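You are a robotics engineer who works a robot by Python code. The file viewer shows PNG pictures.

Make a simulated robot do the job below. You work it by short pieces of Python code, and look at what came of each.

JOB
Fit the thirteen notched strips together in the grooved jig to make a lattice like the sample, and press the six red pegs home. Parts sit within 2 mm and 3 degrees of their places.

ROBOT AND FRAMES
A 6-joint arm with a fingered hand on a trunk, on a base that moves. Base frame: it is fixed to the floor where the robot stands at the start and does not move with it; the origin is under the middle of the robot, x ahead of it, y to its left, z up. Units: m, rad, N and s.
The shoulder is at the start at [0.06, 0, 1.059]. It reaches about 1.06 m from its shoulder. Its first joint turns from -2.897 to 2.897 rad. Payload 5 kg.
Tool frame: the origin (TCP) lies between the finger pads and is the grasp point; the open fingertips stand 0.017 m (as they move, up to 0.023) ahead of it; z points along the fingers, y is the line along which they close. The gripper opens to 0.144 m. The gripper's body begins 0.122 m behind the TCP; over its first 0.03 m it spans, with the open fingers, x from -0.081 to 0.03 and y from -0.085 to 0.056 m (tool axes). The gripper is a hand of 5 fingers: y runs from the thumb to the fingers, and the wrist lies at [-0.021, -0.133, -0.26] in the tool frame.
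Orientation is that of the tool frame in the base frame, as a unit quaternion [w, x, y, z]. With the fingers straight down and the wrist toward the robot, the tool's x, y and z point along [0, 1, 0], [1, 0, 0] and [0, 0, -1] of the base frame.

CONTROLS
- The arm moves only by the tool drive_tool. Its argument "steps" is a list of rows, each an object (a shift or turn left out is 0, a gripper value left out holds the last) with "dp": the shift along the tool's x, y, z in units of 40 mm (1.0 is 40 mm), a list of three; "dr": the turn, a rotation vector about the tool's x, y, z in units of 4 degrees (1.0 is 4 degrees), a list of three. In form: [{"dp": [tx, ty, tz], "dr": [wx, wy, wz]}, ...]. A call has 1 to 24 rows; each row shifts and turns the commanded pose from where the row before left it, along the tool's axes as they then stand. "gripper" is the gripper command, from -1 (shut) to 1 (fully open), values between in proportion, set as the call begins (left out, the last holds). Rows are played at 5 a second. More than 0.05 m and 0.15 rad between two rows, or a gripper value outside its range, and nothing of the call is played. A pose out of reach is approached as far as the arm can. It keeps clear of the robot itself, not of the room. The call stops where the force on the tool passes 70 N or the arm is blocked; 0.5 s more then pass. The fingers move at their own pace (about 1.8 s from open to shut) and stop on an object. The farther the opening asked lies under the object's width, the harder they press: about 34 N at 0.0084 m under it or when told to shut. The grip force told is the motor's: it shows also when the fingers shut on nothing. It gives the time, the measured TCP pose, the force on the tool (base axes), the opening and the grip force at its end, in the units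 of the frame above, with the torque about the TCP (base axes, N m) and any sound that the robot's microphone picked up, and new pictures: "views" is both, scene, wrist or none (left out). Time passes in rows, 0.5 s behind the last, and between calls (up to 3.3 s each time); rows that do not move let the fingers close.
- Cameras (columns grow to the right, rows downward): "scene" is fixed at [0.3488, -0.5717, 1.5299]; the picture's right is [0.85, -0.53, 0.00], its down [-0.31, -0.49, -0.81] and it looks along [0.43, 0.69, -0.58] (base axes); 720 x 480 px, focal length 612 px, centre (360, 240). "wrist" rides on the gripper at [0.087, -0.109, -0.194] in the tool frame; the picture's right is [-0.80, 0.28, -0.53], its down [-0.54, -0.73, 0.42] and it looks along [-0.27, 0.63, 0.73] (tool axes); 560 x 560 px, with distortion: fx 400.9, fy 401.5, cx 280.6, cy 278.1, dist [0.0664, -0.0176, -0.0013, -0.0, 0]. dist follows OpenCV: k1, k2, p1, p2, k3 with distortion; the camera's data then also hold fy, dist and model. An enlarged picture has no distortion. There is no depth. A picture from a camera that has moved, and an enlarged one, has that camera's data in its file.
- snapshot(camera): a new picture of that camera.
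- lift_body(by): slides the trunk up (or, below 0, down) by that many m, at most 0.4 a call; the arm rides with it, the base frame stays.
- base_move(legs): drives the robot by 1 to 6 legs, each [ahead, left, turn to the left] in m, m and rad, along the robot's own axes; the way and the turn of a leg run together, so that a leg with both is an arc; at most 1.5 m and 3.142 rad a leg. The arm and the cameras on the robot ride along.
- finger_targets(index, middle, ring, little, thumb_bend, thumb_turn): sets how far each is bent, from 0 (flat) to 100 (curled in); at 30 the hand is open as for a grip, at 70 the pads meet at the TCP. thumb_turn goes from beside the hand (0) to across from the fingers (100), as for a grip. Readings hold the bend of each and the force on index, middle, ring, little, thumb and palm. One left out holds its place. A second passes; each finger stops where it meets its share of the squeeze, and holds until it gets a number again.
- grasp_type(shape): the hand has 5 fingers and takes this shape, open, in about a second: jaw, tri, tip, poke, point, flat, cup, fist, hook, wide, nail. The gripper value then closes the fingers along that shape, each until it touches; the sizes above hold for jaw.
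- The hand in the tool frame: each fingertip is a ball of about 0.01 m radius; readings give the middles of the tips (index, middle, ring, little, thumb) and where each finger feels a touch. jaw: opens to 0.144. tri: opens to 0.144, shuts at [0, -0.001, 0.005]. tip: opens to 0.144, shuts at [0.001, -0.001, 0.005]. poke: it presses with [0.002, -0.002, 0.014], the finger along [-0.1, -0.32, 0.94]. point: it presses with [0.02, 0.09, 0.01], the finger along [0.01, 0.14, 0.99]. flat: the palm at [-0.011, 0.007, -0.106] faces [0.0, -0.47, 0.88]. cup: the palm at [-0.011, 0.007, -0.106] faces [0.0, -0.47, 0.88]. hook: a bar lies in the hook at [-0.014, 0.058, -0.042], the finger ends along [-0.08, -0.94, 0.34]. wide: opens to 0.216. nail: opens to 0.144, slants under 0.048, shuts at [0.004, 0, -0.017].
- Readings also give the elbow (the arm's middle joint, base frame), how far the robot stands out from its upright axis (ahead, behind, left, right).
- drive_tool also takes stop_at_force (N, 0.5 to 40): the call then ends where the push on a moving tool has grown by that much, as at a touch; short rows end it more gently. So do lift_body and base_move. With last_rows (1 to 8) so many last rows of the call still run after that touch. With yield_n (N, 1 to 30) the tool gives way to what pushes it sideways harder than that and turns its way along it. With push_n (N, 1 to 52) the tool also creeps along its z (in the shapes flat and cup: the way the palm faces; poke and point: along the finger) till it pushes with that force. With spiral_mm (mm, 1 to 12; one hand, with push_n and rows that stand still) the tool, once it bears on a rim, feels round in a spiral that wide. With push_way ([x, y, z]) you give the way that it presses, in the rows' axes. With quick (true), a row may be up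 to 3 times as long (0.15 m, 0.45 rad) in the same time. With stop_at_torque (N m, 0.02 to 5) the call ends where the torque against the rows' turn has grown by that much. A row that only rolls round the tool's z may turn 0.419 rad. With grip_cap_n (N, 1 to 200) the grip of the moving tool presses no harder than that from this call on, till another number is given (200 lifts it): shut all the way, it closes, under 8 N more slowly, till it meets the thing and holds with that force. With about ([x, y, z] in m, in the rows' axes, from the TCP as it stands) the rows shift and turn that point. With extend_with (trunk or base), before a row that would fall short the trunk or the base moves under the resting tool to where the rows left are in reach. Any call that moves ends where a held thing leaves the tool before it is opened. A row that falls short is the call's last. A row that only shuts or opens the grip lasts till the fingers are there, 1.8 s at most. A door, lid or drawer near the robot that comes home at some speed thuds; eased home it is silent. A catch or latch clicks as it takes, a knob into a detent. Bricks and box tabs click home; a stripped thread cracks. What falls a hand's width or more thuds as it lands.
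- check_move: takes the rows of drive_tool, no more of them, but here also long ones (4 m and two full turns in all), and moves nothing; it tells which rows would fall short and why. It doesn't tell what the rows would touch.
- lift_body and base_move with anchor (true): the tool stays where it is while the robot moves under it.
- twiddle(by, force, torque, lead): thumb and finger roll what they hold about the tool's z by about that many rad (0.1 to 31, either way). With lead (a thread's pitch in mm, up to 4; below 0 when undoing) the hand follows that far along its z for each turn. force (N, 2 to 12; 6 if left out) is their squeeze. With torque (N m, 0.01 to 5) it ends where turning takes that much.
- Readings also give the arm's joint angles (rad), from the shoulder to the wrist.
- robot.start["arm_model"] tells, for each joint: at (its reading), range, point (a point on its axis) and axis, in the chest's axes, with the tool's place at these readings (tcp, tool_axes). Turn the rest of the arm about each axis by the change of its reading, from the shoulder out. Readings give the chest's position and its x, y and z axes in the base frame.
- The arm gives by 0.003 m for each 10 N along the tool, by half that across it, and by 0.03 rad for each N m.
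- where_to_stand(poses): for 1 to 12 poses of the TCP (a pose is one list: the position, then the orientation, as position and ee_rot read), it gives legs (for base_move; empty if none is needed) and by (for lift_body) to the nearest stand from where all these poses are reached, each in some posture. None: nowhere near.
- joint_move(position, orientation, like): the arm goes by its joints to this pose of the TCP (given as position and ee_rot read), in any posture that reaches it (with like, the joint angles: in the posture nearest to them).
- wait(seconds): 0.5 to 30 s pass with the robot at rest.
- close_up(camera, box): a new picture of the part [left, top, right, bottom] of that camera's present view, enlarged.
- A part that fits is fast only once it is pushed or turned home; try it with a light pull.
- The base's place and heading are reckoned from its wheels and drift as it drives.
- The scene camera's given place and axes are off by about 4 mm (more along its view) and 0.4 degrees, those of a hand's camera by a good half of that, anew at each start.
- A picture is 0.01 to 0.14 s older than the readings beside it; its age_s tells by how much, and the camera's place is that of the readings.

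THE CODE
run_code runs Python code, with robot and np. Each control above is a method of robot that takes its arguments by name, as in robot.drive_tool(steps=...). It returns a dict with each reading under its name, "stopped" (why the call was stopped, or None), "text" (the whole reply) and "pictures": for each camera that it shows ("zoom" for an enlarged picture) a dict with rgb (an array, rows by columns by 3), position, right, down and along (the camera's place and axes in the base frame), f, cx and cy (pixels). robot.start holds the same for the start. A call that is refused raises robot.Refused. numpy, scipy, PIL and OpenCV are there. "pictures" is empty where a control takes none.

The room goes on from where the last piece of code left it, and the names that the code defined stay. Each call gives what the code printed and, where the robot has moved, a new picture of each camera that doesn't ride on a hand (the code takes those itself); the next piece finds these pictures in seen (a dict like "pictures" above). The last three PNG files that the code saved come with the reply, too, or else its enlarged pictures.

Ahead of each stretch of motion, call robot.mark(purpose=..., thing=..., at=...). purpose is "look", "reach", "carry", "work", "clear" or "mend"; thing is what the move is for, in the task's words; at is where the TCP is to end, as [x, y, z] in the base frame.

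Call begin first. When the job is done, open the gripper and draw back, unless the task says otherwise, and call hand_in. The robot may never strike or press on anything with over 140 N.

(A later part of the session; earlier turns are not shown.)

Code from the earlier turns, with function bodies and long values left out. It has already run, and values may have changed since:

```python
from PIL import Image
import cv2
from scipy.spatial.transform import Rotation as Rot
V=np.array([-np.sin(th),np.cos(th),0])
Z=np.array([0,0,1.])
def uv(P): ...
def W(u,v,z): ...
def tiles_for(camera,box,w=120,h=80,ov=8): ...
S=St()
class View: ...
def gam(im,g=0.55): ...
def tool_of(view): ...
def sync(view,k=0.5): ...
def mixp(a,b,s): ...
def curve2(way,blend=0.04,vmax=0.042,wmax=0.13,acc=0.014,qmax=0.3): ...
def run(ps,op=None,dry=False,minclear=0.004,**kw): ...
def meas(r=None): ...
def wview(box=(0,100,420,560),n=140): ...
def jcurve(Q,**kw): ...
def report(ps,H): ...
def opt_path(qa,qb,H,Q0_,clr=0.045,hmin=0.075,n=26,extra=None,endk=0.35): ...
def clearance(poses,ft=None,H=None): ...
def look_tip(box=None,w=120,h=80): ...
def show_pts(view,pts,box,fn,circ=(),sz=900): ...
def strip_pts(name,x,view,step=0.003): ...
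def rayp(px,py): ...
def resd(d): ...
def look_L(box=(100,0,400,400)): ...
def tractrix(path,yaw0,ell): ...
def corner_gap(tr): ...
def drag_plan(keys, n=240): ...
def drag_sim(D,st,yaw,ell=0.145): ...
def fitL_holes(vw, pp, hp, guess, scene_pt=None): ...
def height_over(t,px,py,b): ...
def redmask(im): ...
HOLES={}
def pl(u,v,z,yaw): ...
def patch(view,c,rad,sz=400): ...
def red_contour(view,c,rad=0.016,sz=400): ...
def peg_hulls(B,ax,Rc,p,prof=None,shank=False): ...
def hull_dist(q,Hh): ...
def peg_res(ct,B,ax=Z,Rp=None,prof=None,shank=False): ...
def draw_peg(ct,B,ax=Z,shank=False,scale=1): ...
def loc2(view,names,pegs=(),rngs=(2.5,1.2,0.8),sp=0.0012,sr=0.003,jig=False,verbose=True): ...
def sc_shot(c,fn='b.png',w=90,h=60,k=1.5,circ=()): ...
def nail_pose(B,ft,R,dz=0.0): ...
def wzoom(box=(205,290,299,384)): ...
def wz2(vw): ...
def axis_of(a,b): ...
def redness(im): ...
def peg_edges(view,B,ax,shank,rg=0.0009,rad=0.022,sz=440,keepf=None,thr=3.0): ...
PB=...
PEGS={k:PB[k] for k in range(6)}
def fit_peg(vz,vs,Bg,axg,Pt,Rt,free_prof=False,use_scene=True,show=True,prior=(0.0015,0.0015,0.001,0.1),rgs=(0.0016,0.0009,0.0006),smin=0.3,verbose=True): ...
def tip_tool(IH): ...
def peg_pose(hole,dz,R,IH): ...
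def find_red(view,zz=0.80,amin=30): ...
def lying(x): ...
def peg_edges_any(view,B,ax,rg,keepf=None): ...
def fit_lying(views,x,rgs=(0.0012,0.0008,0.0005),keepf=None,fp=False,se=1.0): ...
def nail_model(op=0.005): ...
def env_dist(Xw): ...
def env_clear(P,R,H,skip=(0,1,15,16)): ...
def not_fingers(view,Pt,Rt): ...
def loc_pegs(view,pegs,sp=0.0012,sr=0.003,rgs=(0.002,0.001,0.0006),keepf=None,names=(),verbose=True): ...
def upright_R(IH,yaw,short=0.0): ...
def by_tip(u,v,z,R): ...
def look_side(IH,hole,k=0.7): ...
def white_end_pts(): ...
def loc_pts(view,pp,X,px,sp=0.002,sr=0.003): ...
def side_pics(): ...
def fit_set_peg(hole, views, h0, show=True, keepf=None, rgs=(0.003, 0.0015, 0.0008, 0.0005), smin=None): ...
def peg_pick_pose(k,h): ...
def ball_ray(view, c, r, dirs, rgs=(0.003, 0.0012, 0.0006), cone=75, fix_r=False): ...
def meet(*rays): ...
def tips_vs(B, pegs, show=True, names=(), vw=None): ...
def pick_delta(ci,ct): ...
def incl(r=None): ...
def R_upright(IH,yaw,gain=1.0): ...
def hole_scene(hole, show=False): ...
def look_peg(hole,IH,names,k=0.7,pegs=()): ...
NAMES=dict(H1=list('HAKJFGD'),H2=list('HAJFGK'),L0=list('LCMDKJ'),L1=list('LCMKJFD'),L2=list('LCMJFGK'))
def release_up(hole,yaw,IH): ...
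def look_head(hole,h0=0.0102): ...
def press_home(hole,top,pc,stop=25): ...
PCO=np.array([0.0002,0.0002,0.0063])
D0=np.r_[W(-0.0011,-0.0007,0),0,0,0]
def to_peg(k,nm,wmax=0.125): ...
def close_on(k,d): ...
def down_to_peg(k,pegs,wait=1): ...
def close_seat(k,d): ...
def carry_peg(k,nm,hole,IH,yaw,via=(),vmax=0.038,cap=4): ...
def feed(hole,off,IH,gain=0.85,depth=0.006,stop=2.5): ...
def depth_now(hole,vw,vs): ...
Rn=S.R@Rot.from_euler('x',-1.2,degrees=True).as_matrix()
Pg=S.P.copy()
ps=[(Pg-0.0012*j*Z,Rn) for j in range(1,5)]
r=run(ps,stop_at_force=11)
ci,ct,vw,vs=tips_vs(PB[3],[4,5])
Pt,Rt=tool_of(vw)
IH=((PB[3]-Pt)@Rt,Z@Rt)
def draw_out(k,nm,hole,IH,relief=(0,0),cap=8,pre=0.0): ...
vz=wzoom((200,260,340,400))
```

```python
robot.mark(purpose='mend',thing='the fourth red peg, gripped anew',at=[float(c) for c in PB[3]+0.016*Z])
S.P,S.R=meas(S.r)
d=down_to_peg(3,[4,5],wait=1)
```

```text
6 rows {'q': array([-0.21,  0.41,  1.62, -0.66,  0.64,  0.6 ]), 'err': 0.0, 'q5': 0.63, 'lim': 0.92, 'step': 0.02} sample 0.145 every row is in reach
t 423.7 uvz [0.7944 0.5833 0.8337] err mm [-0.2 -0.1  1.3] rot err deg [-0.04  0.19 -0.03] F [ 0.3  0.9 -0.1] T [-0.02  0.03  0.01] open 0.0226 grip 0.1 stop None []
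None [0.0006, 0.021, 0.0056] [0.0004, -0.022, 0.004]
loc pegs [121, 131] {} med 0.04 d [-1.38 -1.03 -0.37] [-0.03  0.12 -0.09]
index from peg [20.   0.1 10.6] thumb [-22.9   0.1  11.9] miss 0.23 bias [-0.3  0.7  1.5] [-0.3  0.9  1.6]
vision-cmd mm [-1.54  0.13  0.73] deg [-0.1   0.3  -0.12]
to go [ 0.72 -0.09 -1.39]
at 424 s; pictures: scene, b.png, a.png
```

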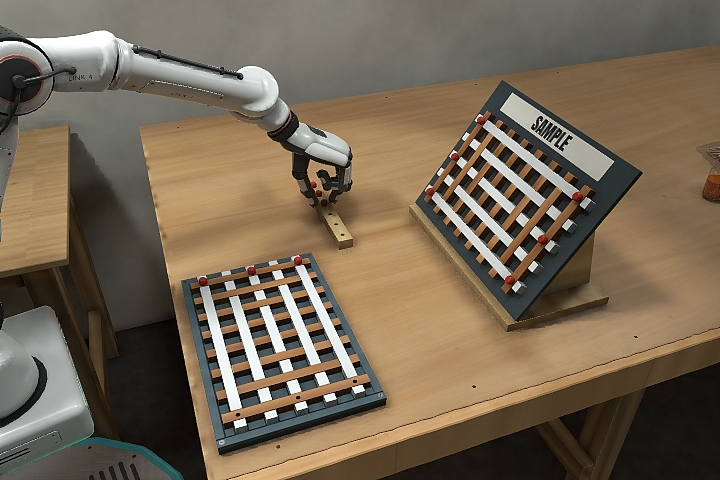

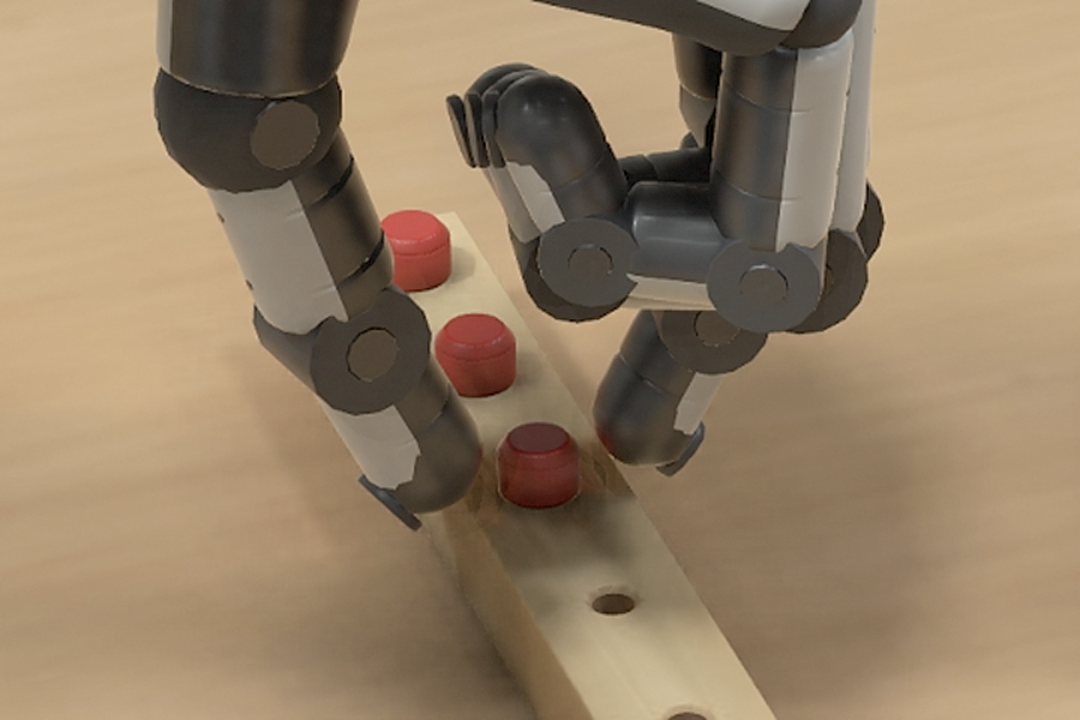

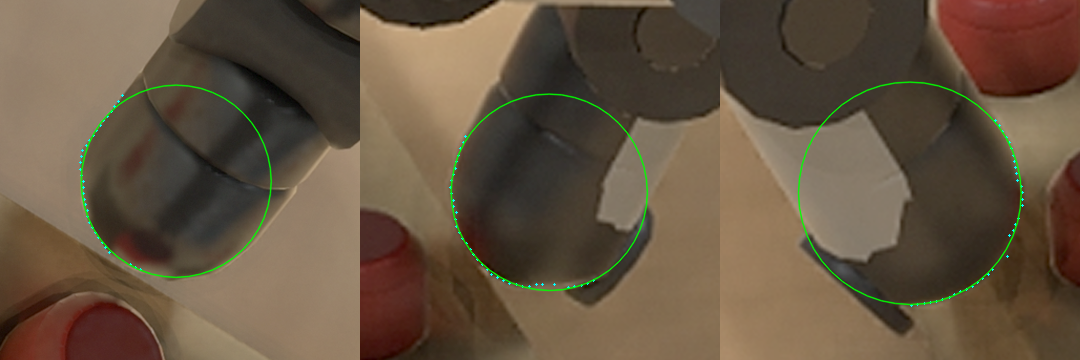

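```python
def close_press(k,d,push=0.0105,dv=-0.0003):
    Pg=S.P+d+dv*V
    ps=[(Pg,S.R)]*4+[(Pg-push*j/5*Z,S.R) for j in range(1,6)]
    r=run(ps,op=0.0,grip_cap_n=6); print(r.get('touch'),r['finger forces'],r['fingertips'][0],r['fingertips'][4],incl())
    pegs=[j for j in range(k+1,min(6,k+3))] or [k]
    ci,ct,vw,vs=tips_vs(PB[k],pegs); Pt,Rt=tool_of(vw); print('vision-cmd',(uv(Pt-S.P)*1000).round(1))
    return ci,ct,((PB[k]-Pt)@Rt,Z@Rt),vw
ci,ct,IH,vw=close_press(3,d); print(IH)
```

```text
9 rows {'q': array([-0.21,  0.42,  1.63, -0.67,  0.62,  0.63]), 'err': 0.0, 'q5': 0.62, 'lim': 0.94, 'step': 0.01} sample 0.1397 every row is in reach
t 425.8 uvz [0.7959 0.584  0.832 ] err mm [ 1.3  0.9 11.2] rot err deg [ 0.23 -0.59  0.03] F [-1.5 -0.8 14.8] T [-0.01 -0.06 -0.02] open 0.0124 grip 5.8 stop None []
[[0.001, 0.0111, 0.0097], None, None, None, [0.0013, -0.0094, 0.0073]] [15.7, 0.1, 0.1, 0.1, 9.3, 0.1] [0.0017, 0.0139, 0.0052] [-0.0001, -0.0173, 0.0038] [(58.0, -14.0, 5.3), (24.0, 10.0, 8.8)]
loc pegs [125, 130] {} med 0.04 d [-0.98  0.58 -0.25] [ 0.07  0.08 -0.  ]
index from peg [15.8  0.8  8.9] thumb [-15.9  -0.9  10.1] miss 0.94 bias [-0.2  1.7  1.4] [-0.2  1.3  1.1]
vision-cmd [ 0.4 -0.2  9.9]
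(array([ 0.0007, -0.0003,  0.0153]), array([ 0.0031,  0.0164, -0.9999]))
at 426 s; pictures: scene, b.png, a.png
```

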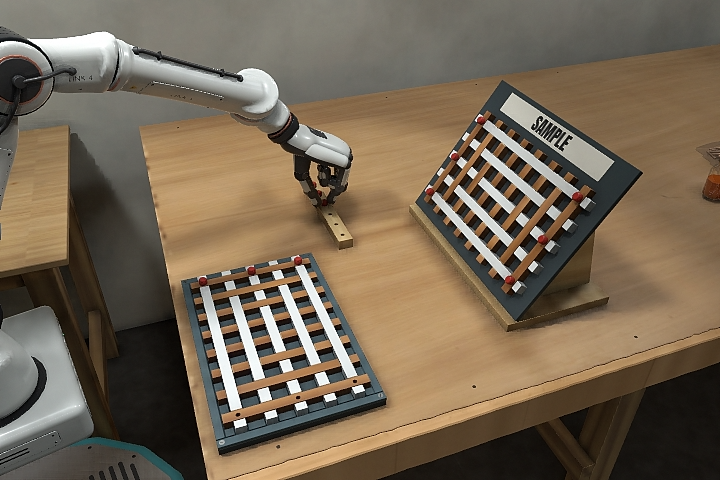

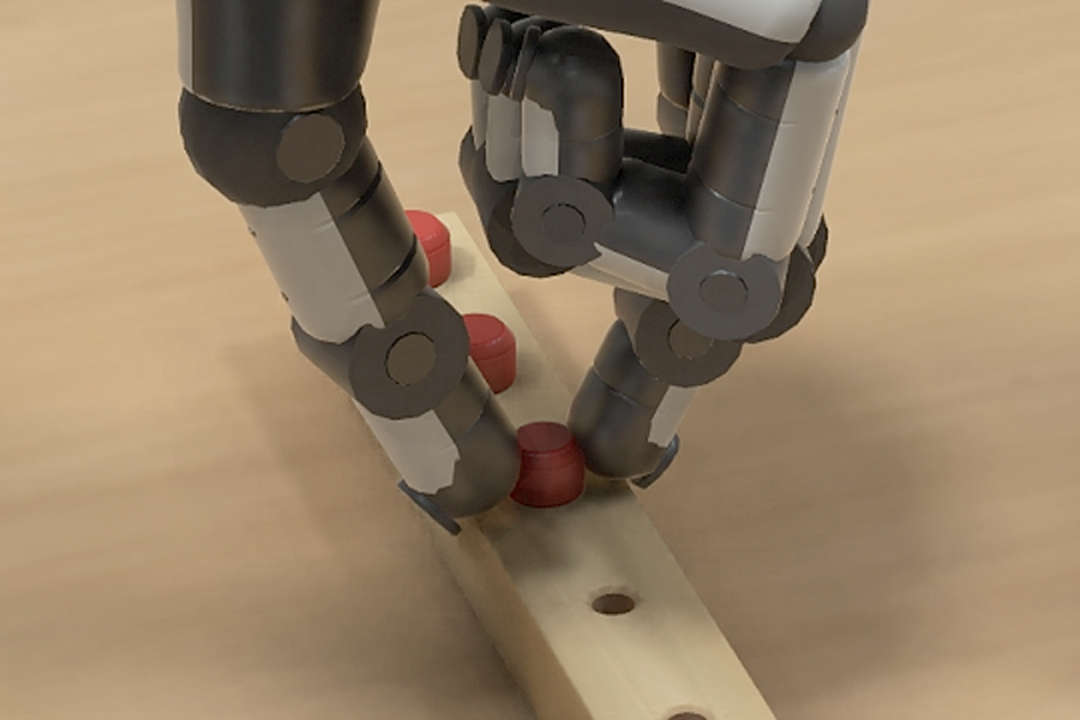

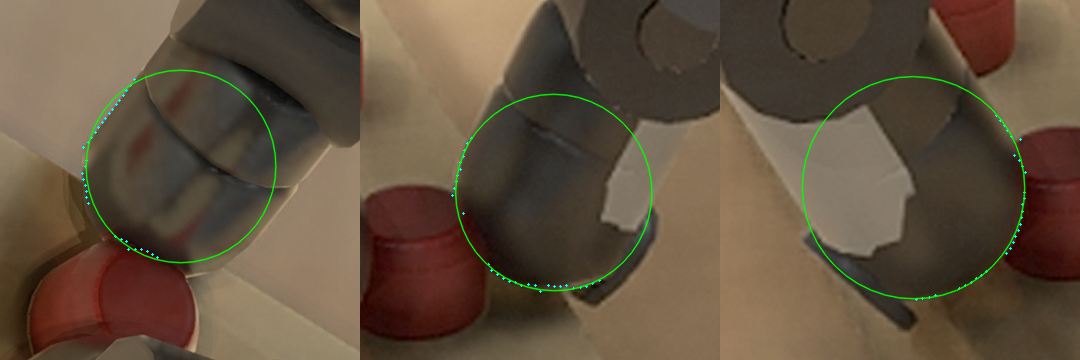

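```python
def draw_out2(k,nm,hole,IH,pre,roll=-1.5,cap=6,rl=(0,0)):
    Rn=S.R@Rot.from_euler('x',roll,degrees=True).as_matrix(); P1=S.P+(S.R-Rn)@PCO; rl=W(rl[0],rl[1],0)
    ps=([(P1,Rn)]*2 if abs(roll)>0.3 else [])+[(P1+rl*min(1,dz/pre)+dz*Z,Rn) for dz in (pre*0.55,pre+0.002,pre+0.009,pre+0.017,pre+0.023,pre+0.025)]
    robot.mark(purpose='carry',thing='the %s red peg'%nm,at=[float(c) for c in W(*HOLES[hole])+0.025*Z])
    r=run(ps,grip_cap_n=cap); print(r.get('touch'),r['finger forces'],r['fingertips'][0],r['fingertips'][4],incl()); assert not r['stopped']
    pegs=[j for j in range(k+1,min(6,k+3))]
    vw=wview((0,140,420,560)); vw.d=D0.copy()
    if pegs: loc_pegs(vw,pegs); sync(vw,0.8)
    Pt,Rt=tool_of(vw); vz=wz2(vw); vs=sc_shot(Pt+Rt@IH[0])
    B,ax=fit_peg(vz,vs,Pt+Rt@IH[0],Rt@IH[1],Pt,Rt,smin=-2,rgs=(0.003,0.0015,0.0008,0.0005),prior=(0.002,0.002,0.002,0.15))
    return (B-Pt)@Rt,ax@Rt
IH=draw_out2(3,'fourth','L2',IH,0.0102,rl=(0.0002,0.0001)); print(IH)
```

```text
8 rows {'q': array([-0.22,  0.38,  1.62, -0.67,  0.66,  0.6 ]), 'err': 0.0, 'q5': 0.59, 'lim': 0.91, 'step': 0.08} sample 0.1415 every row is in reach
t 427.9 uvz [0.7939 0.5833 0.8568] err mm [-0.7  0.2  0.8] rot err deg [ 0.26 -0.15  0.03] F [-0.4 -0.3  0.4] T [-0.03  0.03  0.02] open 0.0119 grip 6.0 stop None []
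[[0.0016, 0.0078, 0.0072], None, None, None, [0.0004, -0.0071, 0.0071]] [4.6, 0.1, 0.0, 0.0, 4.6, 0.0] [0.0023, 0.0149, 0.0057] [0.0, -0.0147, 0.0046] [(12.0, -6.0, 7.3), (18.0, 3.0, 8.0)]
loc pegs [123, 132] {} med 0.04 d [-1.94 -0.92  0.39] [-0.06  0.15 -0.05]
vision-cmd mm [-0.99 -0.43  0.41] deg [ 0.24 -0.18  0.05]
peg base in tool [ 0.14  0.33 16.53] tip in tool [-0.03 -0.47 30.51] lean uv deg [1.2 0.5] n 58 122 med 0.09
(array([0.0001, 0.0003, 0.0165]), array([ 0.0116,  0.0573, -0.9983]))
at 428 s; pictures: scene, b.png, a.png
```

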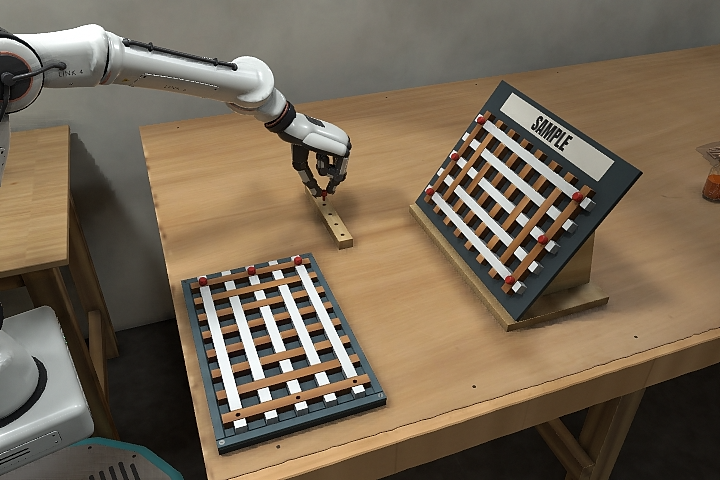

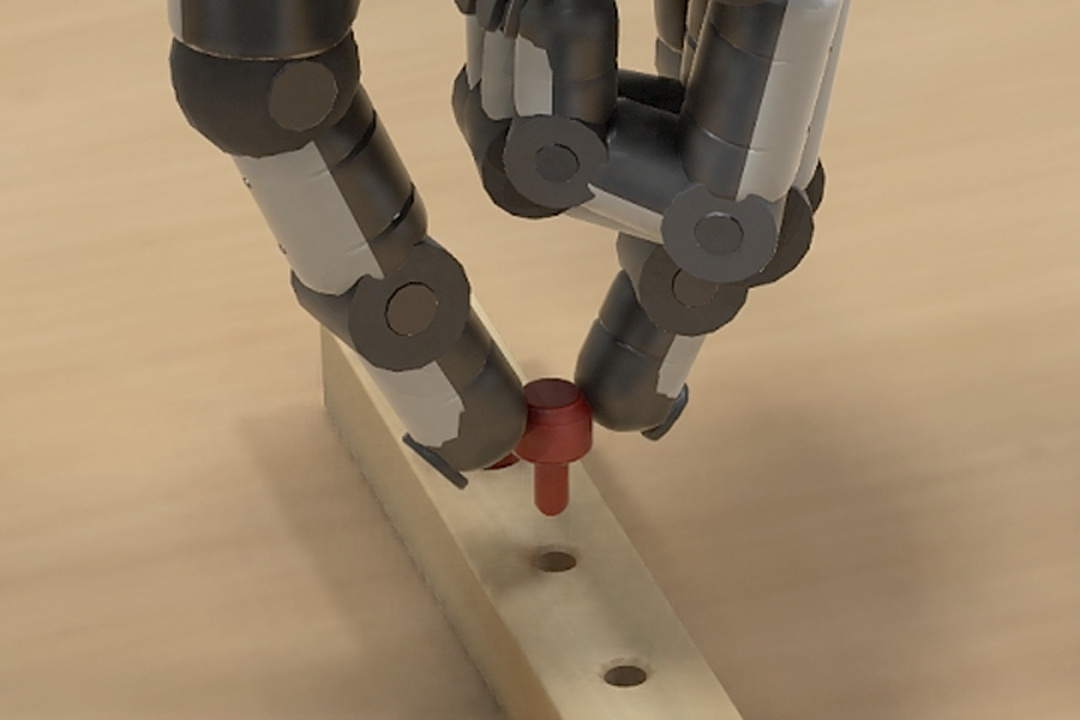

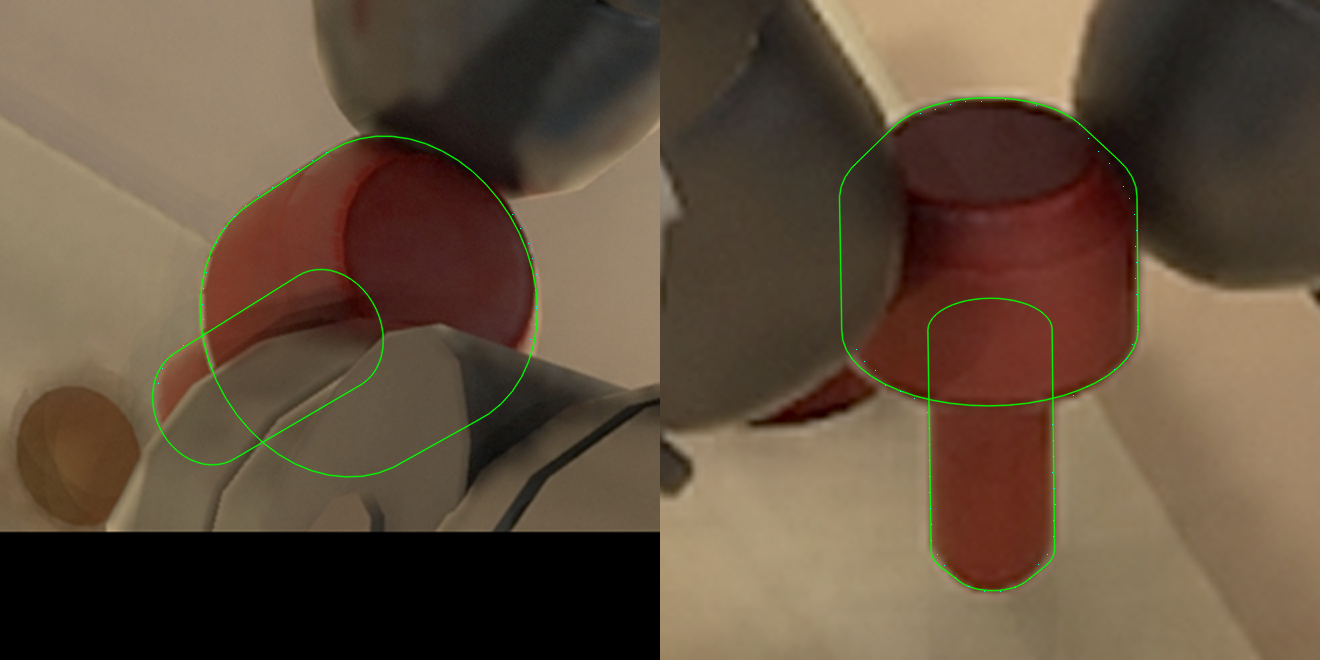

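```python
def plan_carry(hole,IH,yaw,via=(),vmax=0.040,hover=0.0065):
    Rg=R_upright(IH,yaw); Ph,_=peg_pose(hole,hover,Rg,IH); T0=uv(S.P+S.R@tip_tool(IH))
    via=[(T0[0]-0.010,T0[1]-0.02,0.838,0.03)]+list(via)
    way=[(W(u,v,z)-mixp((S.P,S.R),(Ph,Rg),s)[1]@tip_tool(IH),mixp((S.P,S.R),(Ph,Rg),s)[1]) for u,v,z,s in via]+[(Ph+0.011*Z,Rg),(Ph,Rg)]
    ps=curve2(way,0.06,vmax,0.12,0.010,0.3); print('tip path',[tuple((uv(P+R@tip_tool(IH))*1000).round().astype(int).tolist()) for P,R in ps])
    return ps,Ph
for yaw in (0,15,25):
    ps,Ph=plan_carry('L2',IH,yaw,via=[(0.742,0.15,0.843,0.85)]); run(ps+[ps[-1]],dry=True)
```

```text
tip path [(792, 577, 829), (786, 563, 836), (782, 537, 838), (778, 501, 839), (774, 461, 839), (770, 422, 840), (766, 382, 840), (762, 343, 841), (758, 303, 841), (754, 264, 842), (750, 224, 842), (745, 185, 843), (733, 148, 842), (710, 119, 841), (691, 100, 839), (681, 89, 835), (681, 89, 828)]
18 rows {'q': array([ 0.81,  0.15,  1.92,  0.56,  0.7 , -1.31]), 'err': 0.0, 'q5': 0.48, 'lim': 0.65, 'step': 0.19} sample 0.1573 every row is in reach
tip path [(792, 577, 829), (786, 563, 836), (782, 537, 838), (778, 501, 839), (774, 461, 839), (770, 422, 840), (766, 382, 840), (762, 343, 841), (758, 303, 841), (754, 264, 842), (750, 224, 842), (745, 185, 843), (733, 148, 842), (710, 119, 841), (691, 100, 839), (681, 89, 835), (681, 89, 828)]
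18 rows {'q': array([ 0.86,  0.24,  1.81,  0.56,  0.94, -1.66]), 'err': 0.0, 'q5': 0.49, 'lim': 0.68, 'step': 0.24} sample 0.1572 every row is in reach
tip path [(792, 577, 829), (786, 563, 836), (782, 537, 838), (778, 501, 839), (774, 461, 839), (770, 422, 840), (766, 382, 840), (762, 343, 841), (758, 303, 841), (754, 264, 842), (750, 224, 842), (745, 185, 843), (733, 148, 842), (710, 119, 841), (691, 100, 839), (681, 89, 835), (681, 89, 828)]
18 rows {'q': array([ 0.88,  0.3 ,  1.73,  0.5 ,  1.11, -1.85]), 'err': 0.0, 'q5': 0.49, 'lim': 0.69, 'step': 0.27} sample 0.1572 every row is in reach
at 428 s; pictures: scene
```

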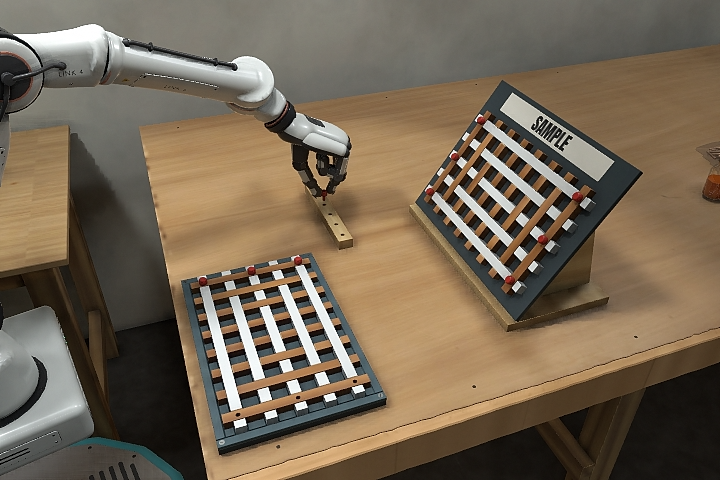

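```python
def do_carry(k,nm,hole,IH,ps,Ph,cap=4):
    PEGS.pop(k,None)
    robot.mark(purpose='carry',thing='the %s red peg'%nm,at=[float(c) for c in Ph-0.010*Z])
    r=run(ps+[ps[-1]],grip_cap_n=cap); print(r.get('touch'),r['finger forces'],incl())
    assert not r['stopped']
    return look_peg(hole,IH,NAMES[hole])
IH,off,vw,vs=do_carry(3,'fourth','L2',IH,ps,Ph,cap=4.5)
```

```text
18 rows {'q': array([ 0.88,  0.3 ,  1.73,  0.5 ,  1.11, -1.85]), 'err': 0.0, 'q5': 0.49, 'lim': 0.69, 'step': 0.27} sample 0.1572 every row is in reach
t 429.4 uvz [0.7767 0.4793 0.8698] err mm [ 1.5 -0.2  0.3] rot err deg [-0.33 -0.12 -0.91] F [ 0.1 -0.8  1.3] T [-0.02  0.03 -0.02] open 0.0 grip 2.6 stop stopped in row 6: the held thing left the tool; the commanded pose is now the measured one []
None [0.0, 0.0, 0.0, 0.0, 0.1, 0.0] []
Traceback (most recent call last):
  File "code218", line 7, in <module>
    IH,off,vw,vs=do_carry(3,'fourth','L2',IH,ps,Ph,cap=4.5)
                 ~~~~~~~~^^^^^^^^^^^^^^^^^^^^^^^^^^^^^^^^^^
  File "code218", line 5, in do_carry
    assert not r['stopped']
           ^^^^^^^^^^^^^^^^
AssertionError
at 430 s; pictures: scene
```

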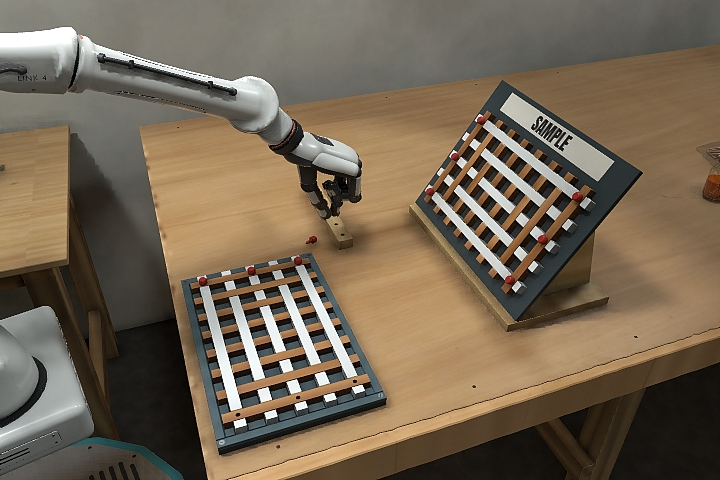

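```python
import types
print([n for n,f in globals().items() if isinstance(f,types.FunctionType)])
r=robot.snapshot(camera='scene'); im=r['pictures']['scene']['rgb'].astype(int); sub=im[225:255,295:330]; m=(sub[...,0]>1.9*sub[...,1])&(sub[...,0]>70); ys,xs=np.nonzero(m); print(xs.mean()+295,ys.mean()+225,len(xs))
v=View('scene',tiles_for('scene',[266,210,356,270],w=90,h=60),S.r); Image.fromarray(cv2.resize(gam(v.pic(0)['rgb'],0.65),None,fx=1.5,fy=1.5,interpolation=cv2.INTER_CUBIC)).save('b.png')
r=robot.snapshot(camera='wrist'); Image.fromarray(r['pictures']['wrist']['rgb']).save('a.png')
```

```text
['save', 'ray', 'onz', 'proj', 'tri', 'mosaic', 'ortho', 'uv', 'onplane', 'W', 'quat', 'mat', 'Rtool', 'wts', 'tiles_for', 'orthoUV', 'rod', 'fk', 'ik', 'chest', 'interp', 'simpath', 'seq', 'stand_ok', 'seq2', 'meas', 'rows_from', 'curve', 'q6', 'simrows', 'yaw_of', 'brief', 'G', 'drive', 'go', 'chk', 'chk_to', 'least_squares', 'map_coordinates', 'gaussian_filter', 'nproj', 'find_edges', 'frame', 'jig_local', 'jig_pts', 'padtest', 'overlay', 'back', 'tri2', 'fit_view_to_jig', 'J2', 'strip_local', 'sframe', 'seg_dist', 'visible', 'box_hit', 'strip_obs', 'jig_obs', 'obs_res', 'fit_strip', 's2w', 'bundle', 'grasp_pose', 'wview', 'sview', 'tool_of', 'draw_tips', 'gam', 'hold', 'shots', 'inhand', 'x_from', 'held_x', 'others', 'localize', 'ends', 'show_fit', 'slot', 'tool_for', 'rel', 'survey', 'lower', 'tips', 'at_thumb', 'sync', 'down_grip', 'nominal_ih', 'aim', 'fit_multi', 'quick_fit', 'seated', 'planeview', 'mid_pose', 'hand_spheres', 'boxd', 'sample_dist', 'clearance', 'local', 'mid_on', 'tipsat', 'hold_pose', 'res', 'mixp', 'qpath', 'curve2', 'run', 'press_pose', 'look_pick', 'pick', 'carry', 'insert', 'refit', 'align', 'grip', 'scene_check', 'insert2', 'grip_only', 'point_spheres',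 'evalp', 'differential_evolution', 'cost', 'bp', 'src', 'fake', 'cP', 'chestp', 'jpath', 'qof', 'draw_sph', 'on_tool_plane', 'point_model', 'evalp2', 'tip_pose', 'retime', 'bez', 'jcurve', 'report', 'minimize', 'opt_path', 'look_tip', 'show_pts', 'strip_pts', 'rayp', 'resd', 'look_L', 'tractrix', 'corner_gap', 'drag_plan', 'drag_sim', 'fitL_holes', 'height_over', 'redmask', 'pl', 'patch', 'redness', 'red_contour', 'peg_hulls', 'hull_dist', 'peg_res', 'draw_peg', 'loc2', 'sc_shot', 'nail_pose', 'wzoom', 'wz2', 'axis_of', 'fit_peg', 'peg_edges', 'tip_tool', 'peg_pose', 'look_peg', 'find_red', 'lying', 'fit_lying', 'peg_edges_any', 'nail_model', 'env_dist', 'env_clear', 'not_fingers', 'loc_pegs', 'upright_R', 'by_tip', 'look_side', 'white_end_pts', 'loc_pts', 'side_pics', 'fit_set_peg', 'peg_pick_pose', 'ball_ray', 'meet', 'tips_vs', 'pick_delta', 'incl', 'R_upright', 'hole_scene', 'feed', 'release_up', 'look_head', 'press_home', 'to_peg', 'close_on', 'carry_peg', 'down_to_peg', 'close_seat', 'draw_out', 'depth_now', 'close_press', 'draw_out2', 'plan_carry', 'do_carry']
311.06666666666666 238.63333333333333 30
at 430 s; pictures: b.png, a.png
```

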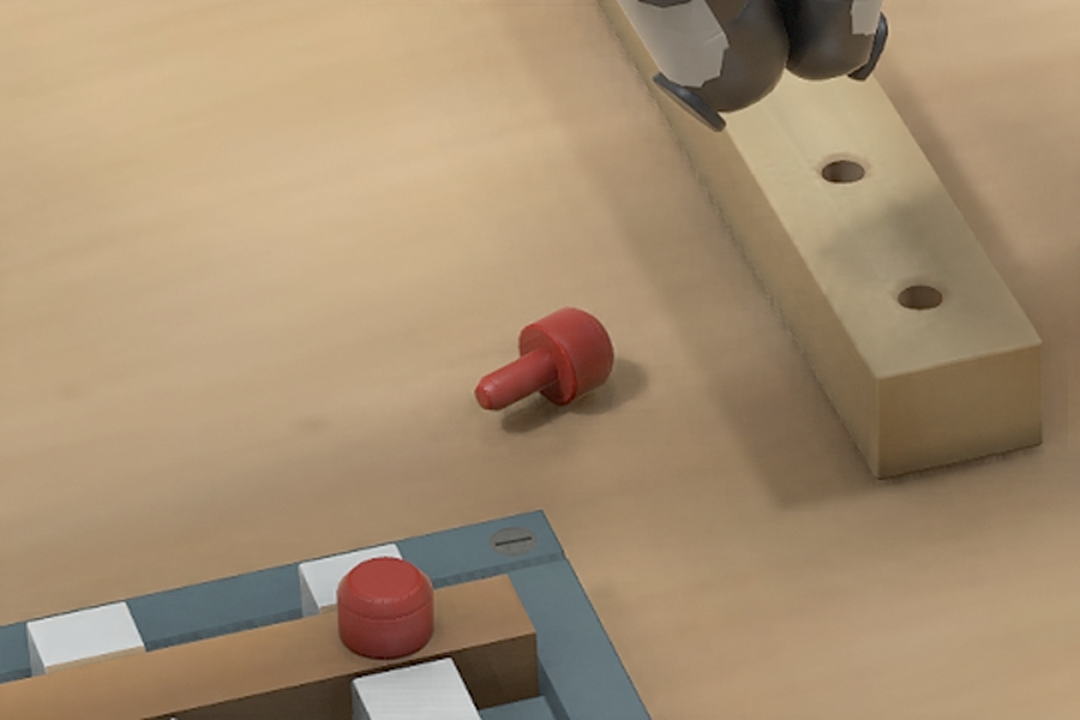

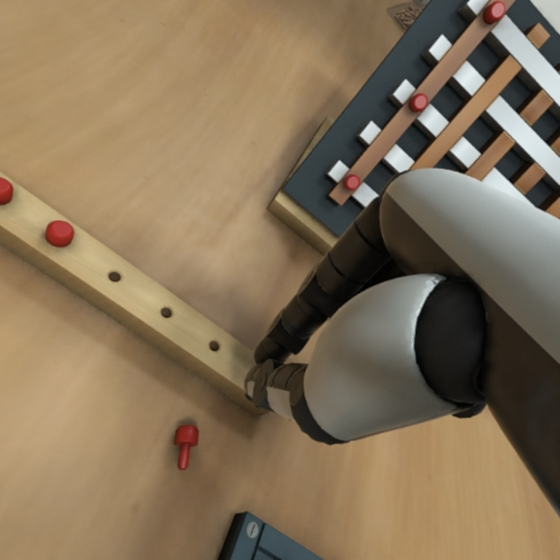

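```python
import linecache
ks=sorted([k for k in linecache.cache if k.startswith('code')],key=lambda s:int(s[4:]) if s[4:].isdigit() else 0); print(ks[:3],ks[-3:],len(ks))
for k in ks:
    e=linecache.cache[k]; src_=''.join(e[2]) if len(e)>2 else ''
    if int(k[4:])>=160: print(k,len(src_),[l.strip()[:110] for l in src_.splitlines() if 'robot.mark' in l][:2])
```

```text
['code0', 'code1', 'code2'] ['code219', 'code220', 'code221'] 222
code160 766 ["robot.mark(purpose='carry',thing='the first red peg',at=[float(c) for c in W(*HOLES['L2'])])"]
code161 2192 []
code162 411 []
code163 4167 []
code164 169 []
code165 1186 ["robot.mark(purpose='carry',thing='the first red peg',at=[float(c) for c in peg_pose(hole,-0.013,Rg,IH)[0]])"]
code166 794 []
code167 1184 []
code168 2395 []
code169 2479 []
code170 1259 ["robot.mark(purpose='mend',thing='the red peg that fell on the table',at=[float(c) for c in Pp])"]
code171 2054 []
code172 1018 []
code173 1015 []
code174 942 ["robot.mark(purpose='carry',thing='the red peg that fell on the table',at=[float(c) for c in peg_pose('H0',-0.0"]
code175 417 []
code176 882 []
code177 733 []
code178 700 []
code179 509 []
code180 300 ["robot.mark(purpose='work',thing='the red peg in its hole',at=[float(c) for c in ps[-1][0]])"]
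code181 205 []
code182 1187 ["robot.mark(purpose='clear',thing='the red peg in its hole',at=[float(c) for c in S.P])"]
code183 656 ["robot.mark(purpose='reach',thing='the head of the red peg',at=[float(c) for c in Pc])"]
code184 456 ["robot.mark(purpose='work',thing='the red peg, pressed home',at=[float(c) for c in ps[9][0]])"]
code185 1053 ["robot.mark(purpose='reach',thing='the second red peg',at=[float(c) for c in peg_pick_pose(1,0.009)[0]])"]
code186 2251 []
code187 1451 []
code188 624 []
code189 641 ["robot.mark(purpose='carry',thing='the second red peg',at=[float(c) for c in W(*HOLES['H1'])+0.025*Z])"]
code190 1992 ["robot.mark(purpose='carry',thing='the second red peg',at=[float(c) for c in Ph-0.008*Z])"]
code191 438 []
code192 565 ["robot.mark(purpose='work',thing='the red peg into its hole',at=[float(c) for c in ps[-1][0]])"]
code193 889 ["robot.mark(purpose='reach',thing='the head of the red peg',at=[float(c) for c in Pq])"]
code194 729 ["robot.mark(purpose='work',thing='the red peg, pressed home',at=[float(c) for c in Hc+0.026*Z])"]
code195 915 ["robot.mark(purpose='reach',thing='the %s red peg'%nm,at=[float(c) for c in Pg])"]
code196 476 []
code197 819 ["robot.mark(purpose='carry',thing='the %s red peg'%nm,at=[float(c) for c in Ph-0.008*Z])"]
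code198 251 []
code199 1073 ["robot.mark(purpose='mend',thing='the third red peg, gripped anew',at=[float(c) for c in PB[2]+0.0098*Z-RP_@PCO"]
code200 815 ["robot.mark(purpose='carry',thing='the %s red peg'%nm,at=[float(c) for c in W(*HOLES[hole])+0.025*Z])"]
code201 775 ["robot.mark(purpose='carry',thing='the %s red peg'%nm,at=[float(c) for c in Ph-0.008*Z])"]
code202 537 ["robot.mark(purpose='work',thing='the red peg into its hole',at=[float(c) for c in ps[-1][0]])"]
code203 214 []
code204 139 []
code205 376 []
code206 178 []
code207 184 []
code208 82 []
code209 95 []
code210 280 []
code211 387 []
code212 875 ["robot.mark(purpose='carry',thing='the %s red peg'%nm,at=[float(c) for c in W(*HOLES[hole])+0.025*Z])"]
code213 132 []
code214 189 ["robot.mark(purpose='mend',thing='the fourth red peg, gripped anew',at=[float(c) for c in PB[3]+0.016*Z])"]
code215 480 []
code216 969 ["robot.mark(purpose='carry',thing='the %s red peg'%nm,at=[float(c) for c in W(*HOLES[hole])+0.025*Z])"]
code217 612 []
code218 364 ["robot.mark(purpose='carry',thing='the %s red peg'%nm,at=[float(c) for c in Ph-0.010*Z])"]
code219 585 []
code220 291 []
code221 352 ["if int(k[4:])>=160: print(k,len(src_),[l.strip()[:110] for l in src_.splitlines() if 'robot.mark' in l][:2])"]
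at 430 s; pictures: none, as the robot has not moved
```

```python
for i in range(167,185):
    s_=''.join(linecache.cache['code%d'%i][2])
    # leave out the function bodies that were printed already
    out=[];skip=False
    for l in s_.splitlines():
        if l.startswith('def '): skip=True; out.append(l+' ...'); continue
        if skip and l.startswith(' '): continue
        skip=False; out.append(l)
    print('#',i); print('\n'.join(out))
```

```text
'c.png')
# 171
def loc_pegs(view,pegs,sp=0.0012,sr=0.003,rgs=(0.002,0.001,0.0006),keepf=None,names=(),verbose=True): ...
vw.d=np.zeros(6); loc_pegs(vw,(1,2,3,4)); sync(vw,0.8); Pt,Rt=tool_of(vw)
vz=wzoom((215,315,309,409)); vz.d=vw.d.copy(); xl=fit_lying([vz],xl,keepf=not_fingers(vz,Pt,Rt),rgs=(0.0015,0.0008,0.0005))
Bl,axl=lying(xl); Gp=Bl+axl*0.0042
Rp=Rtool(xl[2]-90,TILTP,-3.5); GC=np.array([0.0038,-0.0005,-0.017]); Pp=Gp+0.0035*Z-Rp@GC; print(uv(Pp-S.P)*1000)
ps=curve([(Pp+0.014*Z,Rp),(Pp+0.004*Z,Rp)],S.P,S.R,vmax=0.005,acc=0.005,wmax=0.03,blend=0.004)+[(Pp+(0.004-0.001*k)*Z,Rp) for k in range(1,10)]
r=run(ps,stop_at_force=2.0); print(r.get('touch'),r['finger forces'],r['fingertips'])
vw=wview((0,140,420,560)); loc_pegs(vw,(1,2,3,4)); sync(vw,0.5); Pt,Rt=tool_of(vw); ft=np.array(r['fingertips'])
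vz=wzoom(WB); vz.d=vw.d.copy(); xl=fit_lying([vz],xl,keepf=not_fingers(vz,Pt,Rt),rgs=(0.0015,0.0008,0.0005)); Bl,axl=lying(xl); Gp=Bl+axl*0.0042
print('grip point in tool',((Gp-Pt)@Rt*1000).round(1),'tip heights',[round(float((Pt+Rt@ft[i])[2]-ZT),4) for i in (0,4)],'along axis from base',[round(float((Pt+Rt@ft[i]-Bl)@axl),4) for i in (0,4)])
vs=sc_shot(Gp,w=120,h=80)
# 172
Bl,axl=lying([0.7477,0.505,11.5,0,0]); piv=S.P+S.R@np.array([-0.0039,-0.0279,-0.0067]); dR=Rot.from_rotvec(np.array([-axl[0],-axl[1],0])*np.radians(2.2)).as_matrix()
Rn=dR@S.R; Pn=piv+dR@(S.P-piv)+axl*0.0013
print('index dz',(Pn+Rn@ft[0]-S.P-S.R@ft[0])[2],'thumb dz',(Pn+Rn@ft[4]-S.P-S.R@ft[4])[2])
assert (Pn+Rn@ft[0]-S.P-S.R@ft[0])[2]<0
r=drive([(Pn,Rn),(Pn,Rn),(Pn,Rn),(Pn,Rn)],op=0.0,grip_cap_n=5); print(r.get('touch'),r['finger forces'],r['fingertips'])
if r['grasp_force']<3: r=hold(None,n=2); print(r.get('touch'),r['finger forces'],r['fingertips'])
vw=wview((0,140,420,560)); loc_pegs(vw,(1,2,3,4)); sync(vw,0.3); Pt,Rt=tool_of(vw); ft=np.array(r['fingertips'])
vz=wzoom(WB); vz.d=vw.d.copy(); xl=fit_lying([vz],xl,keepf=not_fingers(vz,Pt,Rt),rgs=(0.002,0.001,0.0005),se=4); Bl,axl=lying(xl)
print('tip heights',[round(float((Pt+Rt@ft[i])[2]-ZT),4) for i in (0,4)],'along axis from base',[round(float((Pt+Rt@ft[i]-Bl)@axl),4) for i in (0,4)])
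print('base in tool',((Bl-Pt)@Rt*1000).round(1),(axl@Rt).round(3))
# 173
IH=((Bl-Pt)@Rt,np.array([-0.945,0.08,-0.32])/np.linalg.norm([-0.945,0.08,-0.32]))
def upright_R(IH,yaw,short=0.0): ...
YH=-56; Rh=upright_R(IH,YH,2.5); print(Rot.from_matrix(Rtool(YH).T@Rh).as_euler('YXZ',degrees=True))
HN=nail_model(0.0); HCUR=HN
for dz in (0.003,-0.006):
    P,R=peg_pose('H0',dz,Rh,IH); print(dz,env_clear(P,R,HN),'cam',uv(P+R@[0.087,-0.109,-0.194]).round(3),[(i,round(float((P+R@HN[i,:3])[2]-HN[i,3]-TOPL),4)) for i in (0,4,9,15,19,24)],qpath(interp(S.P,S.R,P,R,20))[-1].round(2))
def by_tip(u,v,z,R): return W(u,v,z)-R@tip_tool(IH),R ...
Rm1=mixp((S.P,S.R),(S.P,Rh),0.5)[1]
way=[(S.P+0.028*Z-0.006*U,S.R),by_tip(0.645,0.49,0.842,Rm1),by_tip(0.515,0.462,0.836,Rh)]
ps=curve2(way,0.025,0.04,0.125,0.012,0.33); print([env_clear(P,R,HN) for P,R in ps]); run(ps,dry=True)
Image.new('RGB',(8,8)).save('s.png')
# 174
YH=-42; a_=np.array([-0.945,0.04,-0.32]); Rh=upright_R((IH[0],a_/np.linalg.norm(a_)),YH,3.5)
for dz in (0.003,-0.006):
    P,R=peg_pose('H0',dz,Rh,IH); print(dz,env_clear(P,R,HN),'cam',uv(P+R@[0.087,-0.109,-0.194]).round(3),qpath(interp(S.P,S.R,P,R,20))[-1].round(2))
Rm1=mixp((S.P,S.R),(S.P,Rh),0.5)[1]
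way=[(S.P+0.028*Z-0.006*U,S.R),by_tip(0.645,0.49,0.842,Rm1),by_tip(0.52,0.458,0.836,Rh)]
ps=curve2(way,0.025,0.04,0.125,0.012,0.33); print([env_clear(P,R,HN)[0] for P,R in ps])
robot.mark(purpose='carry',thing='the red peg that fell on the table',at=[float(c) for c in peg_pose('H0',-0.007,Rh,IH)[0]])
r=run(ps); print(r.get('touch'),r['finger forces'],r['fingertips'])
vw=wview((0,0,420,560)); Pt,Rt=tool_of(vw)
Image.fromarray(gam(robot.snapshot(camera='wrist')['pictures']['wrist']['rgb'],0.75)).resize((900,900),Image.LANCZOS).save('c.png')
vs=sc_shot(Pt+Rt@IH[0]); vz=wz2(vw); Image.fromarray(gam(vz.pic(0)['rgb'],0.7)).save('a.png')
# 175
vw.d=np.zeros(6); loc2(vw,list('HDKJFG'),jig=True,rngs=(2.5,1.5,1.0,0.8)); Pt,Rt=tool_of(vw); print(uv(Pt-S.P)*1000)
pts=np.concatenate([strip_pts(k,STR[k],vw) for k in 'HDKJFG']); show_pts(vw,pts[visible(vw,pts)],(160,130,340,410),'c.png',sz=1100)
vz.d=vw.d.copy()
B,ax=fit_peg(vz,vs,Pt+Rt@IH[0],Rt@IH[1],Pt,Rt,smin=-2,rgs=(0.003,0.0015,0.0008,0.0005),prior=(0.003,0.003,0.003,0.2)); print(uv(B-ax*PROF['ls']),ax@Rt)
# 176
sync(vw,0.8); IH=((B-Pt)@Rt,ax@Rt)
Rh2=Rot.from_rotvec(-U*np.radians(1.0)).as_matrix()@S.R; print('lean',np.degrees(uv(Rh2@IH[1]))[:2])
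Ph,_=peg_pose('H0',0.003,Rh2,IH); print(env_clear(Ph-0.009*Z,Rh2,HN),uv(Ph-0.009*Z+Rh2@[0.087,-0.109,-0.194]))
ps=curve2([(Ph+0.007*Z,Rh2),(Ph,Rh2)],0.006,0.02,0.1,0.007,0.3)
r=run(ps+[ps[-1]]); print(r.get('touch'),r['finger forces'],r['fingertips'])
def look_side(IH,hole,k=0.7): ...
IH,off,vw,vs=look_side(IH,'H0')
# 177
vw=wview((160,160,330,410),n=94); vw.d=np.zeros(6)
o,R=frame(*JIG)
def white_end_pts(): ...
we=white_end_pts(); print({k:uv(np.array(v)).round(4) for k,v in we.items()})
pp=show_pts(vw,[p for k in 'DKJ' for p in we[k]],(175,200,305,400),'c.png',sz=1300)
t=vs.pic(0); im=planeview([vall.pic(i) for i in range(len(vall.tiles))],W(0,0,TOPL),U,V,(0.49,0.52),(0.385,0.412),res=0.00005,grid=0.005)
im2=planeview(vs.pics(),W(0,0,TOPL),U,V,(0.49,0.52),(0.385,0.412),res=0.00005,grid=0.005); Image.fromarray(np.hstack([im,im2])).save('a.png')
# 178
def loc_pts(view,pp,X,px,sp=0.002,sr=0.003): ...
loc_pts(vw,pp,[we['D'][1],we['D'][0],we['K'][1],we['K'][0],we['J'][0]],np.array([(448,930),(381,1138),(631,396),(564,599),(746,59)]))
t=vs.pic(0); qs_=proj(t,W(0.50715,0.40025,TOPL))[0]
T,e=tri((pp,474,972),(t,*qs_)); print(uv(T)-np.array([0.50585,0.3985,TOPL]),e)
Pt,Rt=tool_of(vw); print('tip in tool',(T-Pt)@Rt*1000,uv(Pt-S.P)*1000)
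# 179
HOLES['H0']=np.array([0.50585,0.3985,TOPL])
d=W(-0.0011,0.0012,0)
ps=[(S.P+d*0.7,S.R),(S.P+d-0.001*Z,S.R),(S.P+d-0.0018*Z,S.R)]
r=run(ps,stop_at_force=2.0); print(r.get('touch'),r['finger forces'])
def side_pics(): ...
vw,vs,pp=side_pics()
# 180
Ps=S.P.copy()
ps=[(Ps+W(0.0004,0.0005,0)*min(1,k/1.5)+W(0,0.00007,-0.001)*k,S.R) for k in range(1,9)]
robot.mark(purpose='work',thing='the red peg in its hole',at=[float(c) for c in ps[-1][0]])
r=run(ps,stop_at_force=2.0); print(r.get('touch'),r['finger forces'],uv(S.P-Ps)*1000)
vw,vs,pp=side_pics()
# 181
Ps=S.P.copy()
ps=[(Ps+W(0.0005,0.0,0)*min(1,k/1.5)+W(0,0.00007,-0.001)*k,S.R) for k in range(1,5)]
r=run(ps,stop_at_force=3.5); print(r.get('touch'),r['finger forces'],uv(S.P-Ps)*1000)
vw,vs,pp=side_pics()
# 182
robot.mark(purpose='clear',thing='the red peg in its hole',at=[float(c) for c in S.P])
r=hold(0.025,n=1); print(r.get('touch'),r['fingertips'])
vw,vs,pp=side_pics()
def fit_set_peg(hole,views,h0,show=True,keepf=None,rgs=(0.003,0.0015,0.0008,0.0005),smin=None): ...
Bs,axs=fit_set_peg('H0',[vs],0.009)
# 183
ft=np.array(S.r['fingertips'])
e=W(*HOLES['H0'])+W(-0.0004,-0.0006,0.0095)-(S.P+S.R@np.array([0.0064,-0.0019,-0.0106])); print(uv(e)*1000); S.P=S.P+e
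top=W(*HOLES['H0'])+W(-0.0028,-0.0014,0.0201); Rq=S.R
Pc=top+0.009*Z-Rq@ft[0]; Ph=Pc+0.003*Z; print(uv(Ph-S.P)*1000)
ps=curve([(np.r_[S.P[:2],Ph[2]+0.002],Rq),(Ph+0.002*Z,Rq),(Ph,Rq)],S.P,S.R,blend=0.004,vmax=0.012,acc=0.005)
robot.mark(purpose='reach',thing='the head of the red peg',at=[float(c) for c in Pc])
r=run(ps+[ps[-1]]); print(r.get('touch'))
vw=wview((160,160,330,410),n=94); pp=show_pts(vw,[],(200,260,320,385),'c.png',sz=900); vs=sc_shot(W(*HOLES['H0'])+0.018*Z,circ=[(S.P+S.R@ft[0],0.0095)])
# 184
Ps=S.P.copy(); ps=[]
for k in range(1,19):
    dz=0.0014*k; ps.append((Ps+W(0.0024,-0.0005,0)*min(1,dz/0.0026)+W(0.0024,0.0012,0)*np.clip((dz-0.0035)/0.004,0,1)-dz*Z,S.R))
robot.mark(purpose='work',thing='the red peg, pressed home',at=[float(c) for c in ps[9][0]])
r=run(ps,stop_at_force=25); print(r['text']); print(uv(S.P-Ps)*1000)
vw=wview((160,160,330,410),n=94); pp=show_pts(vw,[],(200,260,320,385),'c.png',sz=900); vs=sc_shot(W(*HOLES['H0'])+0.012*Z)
at 430 s; pictures: none, as the robot has not moved
```

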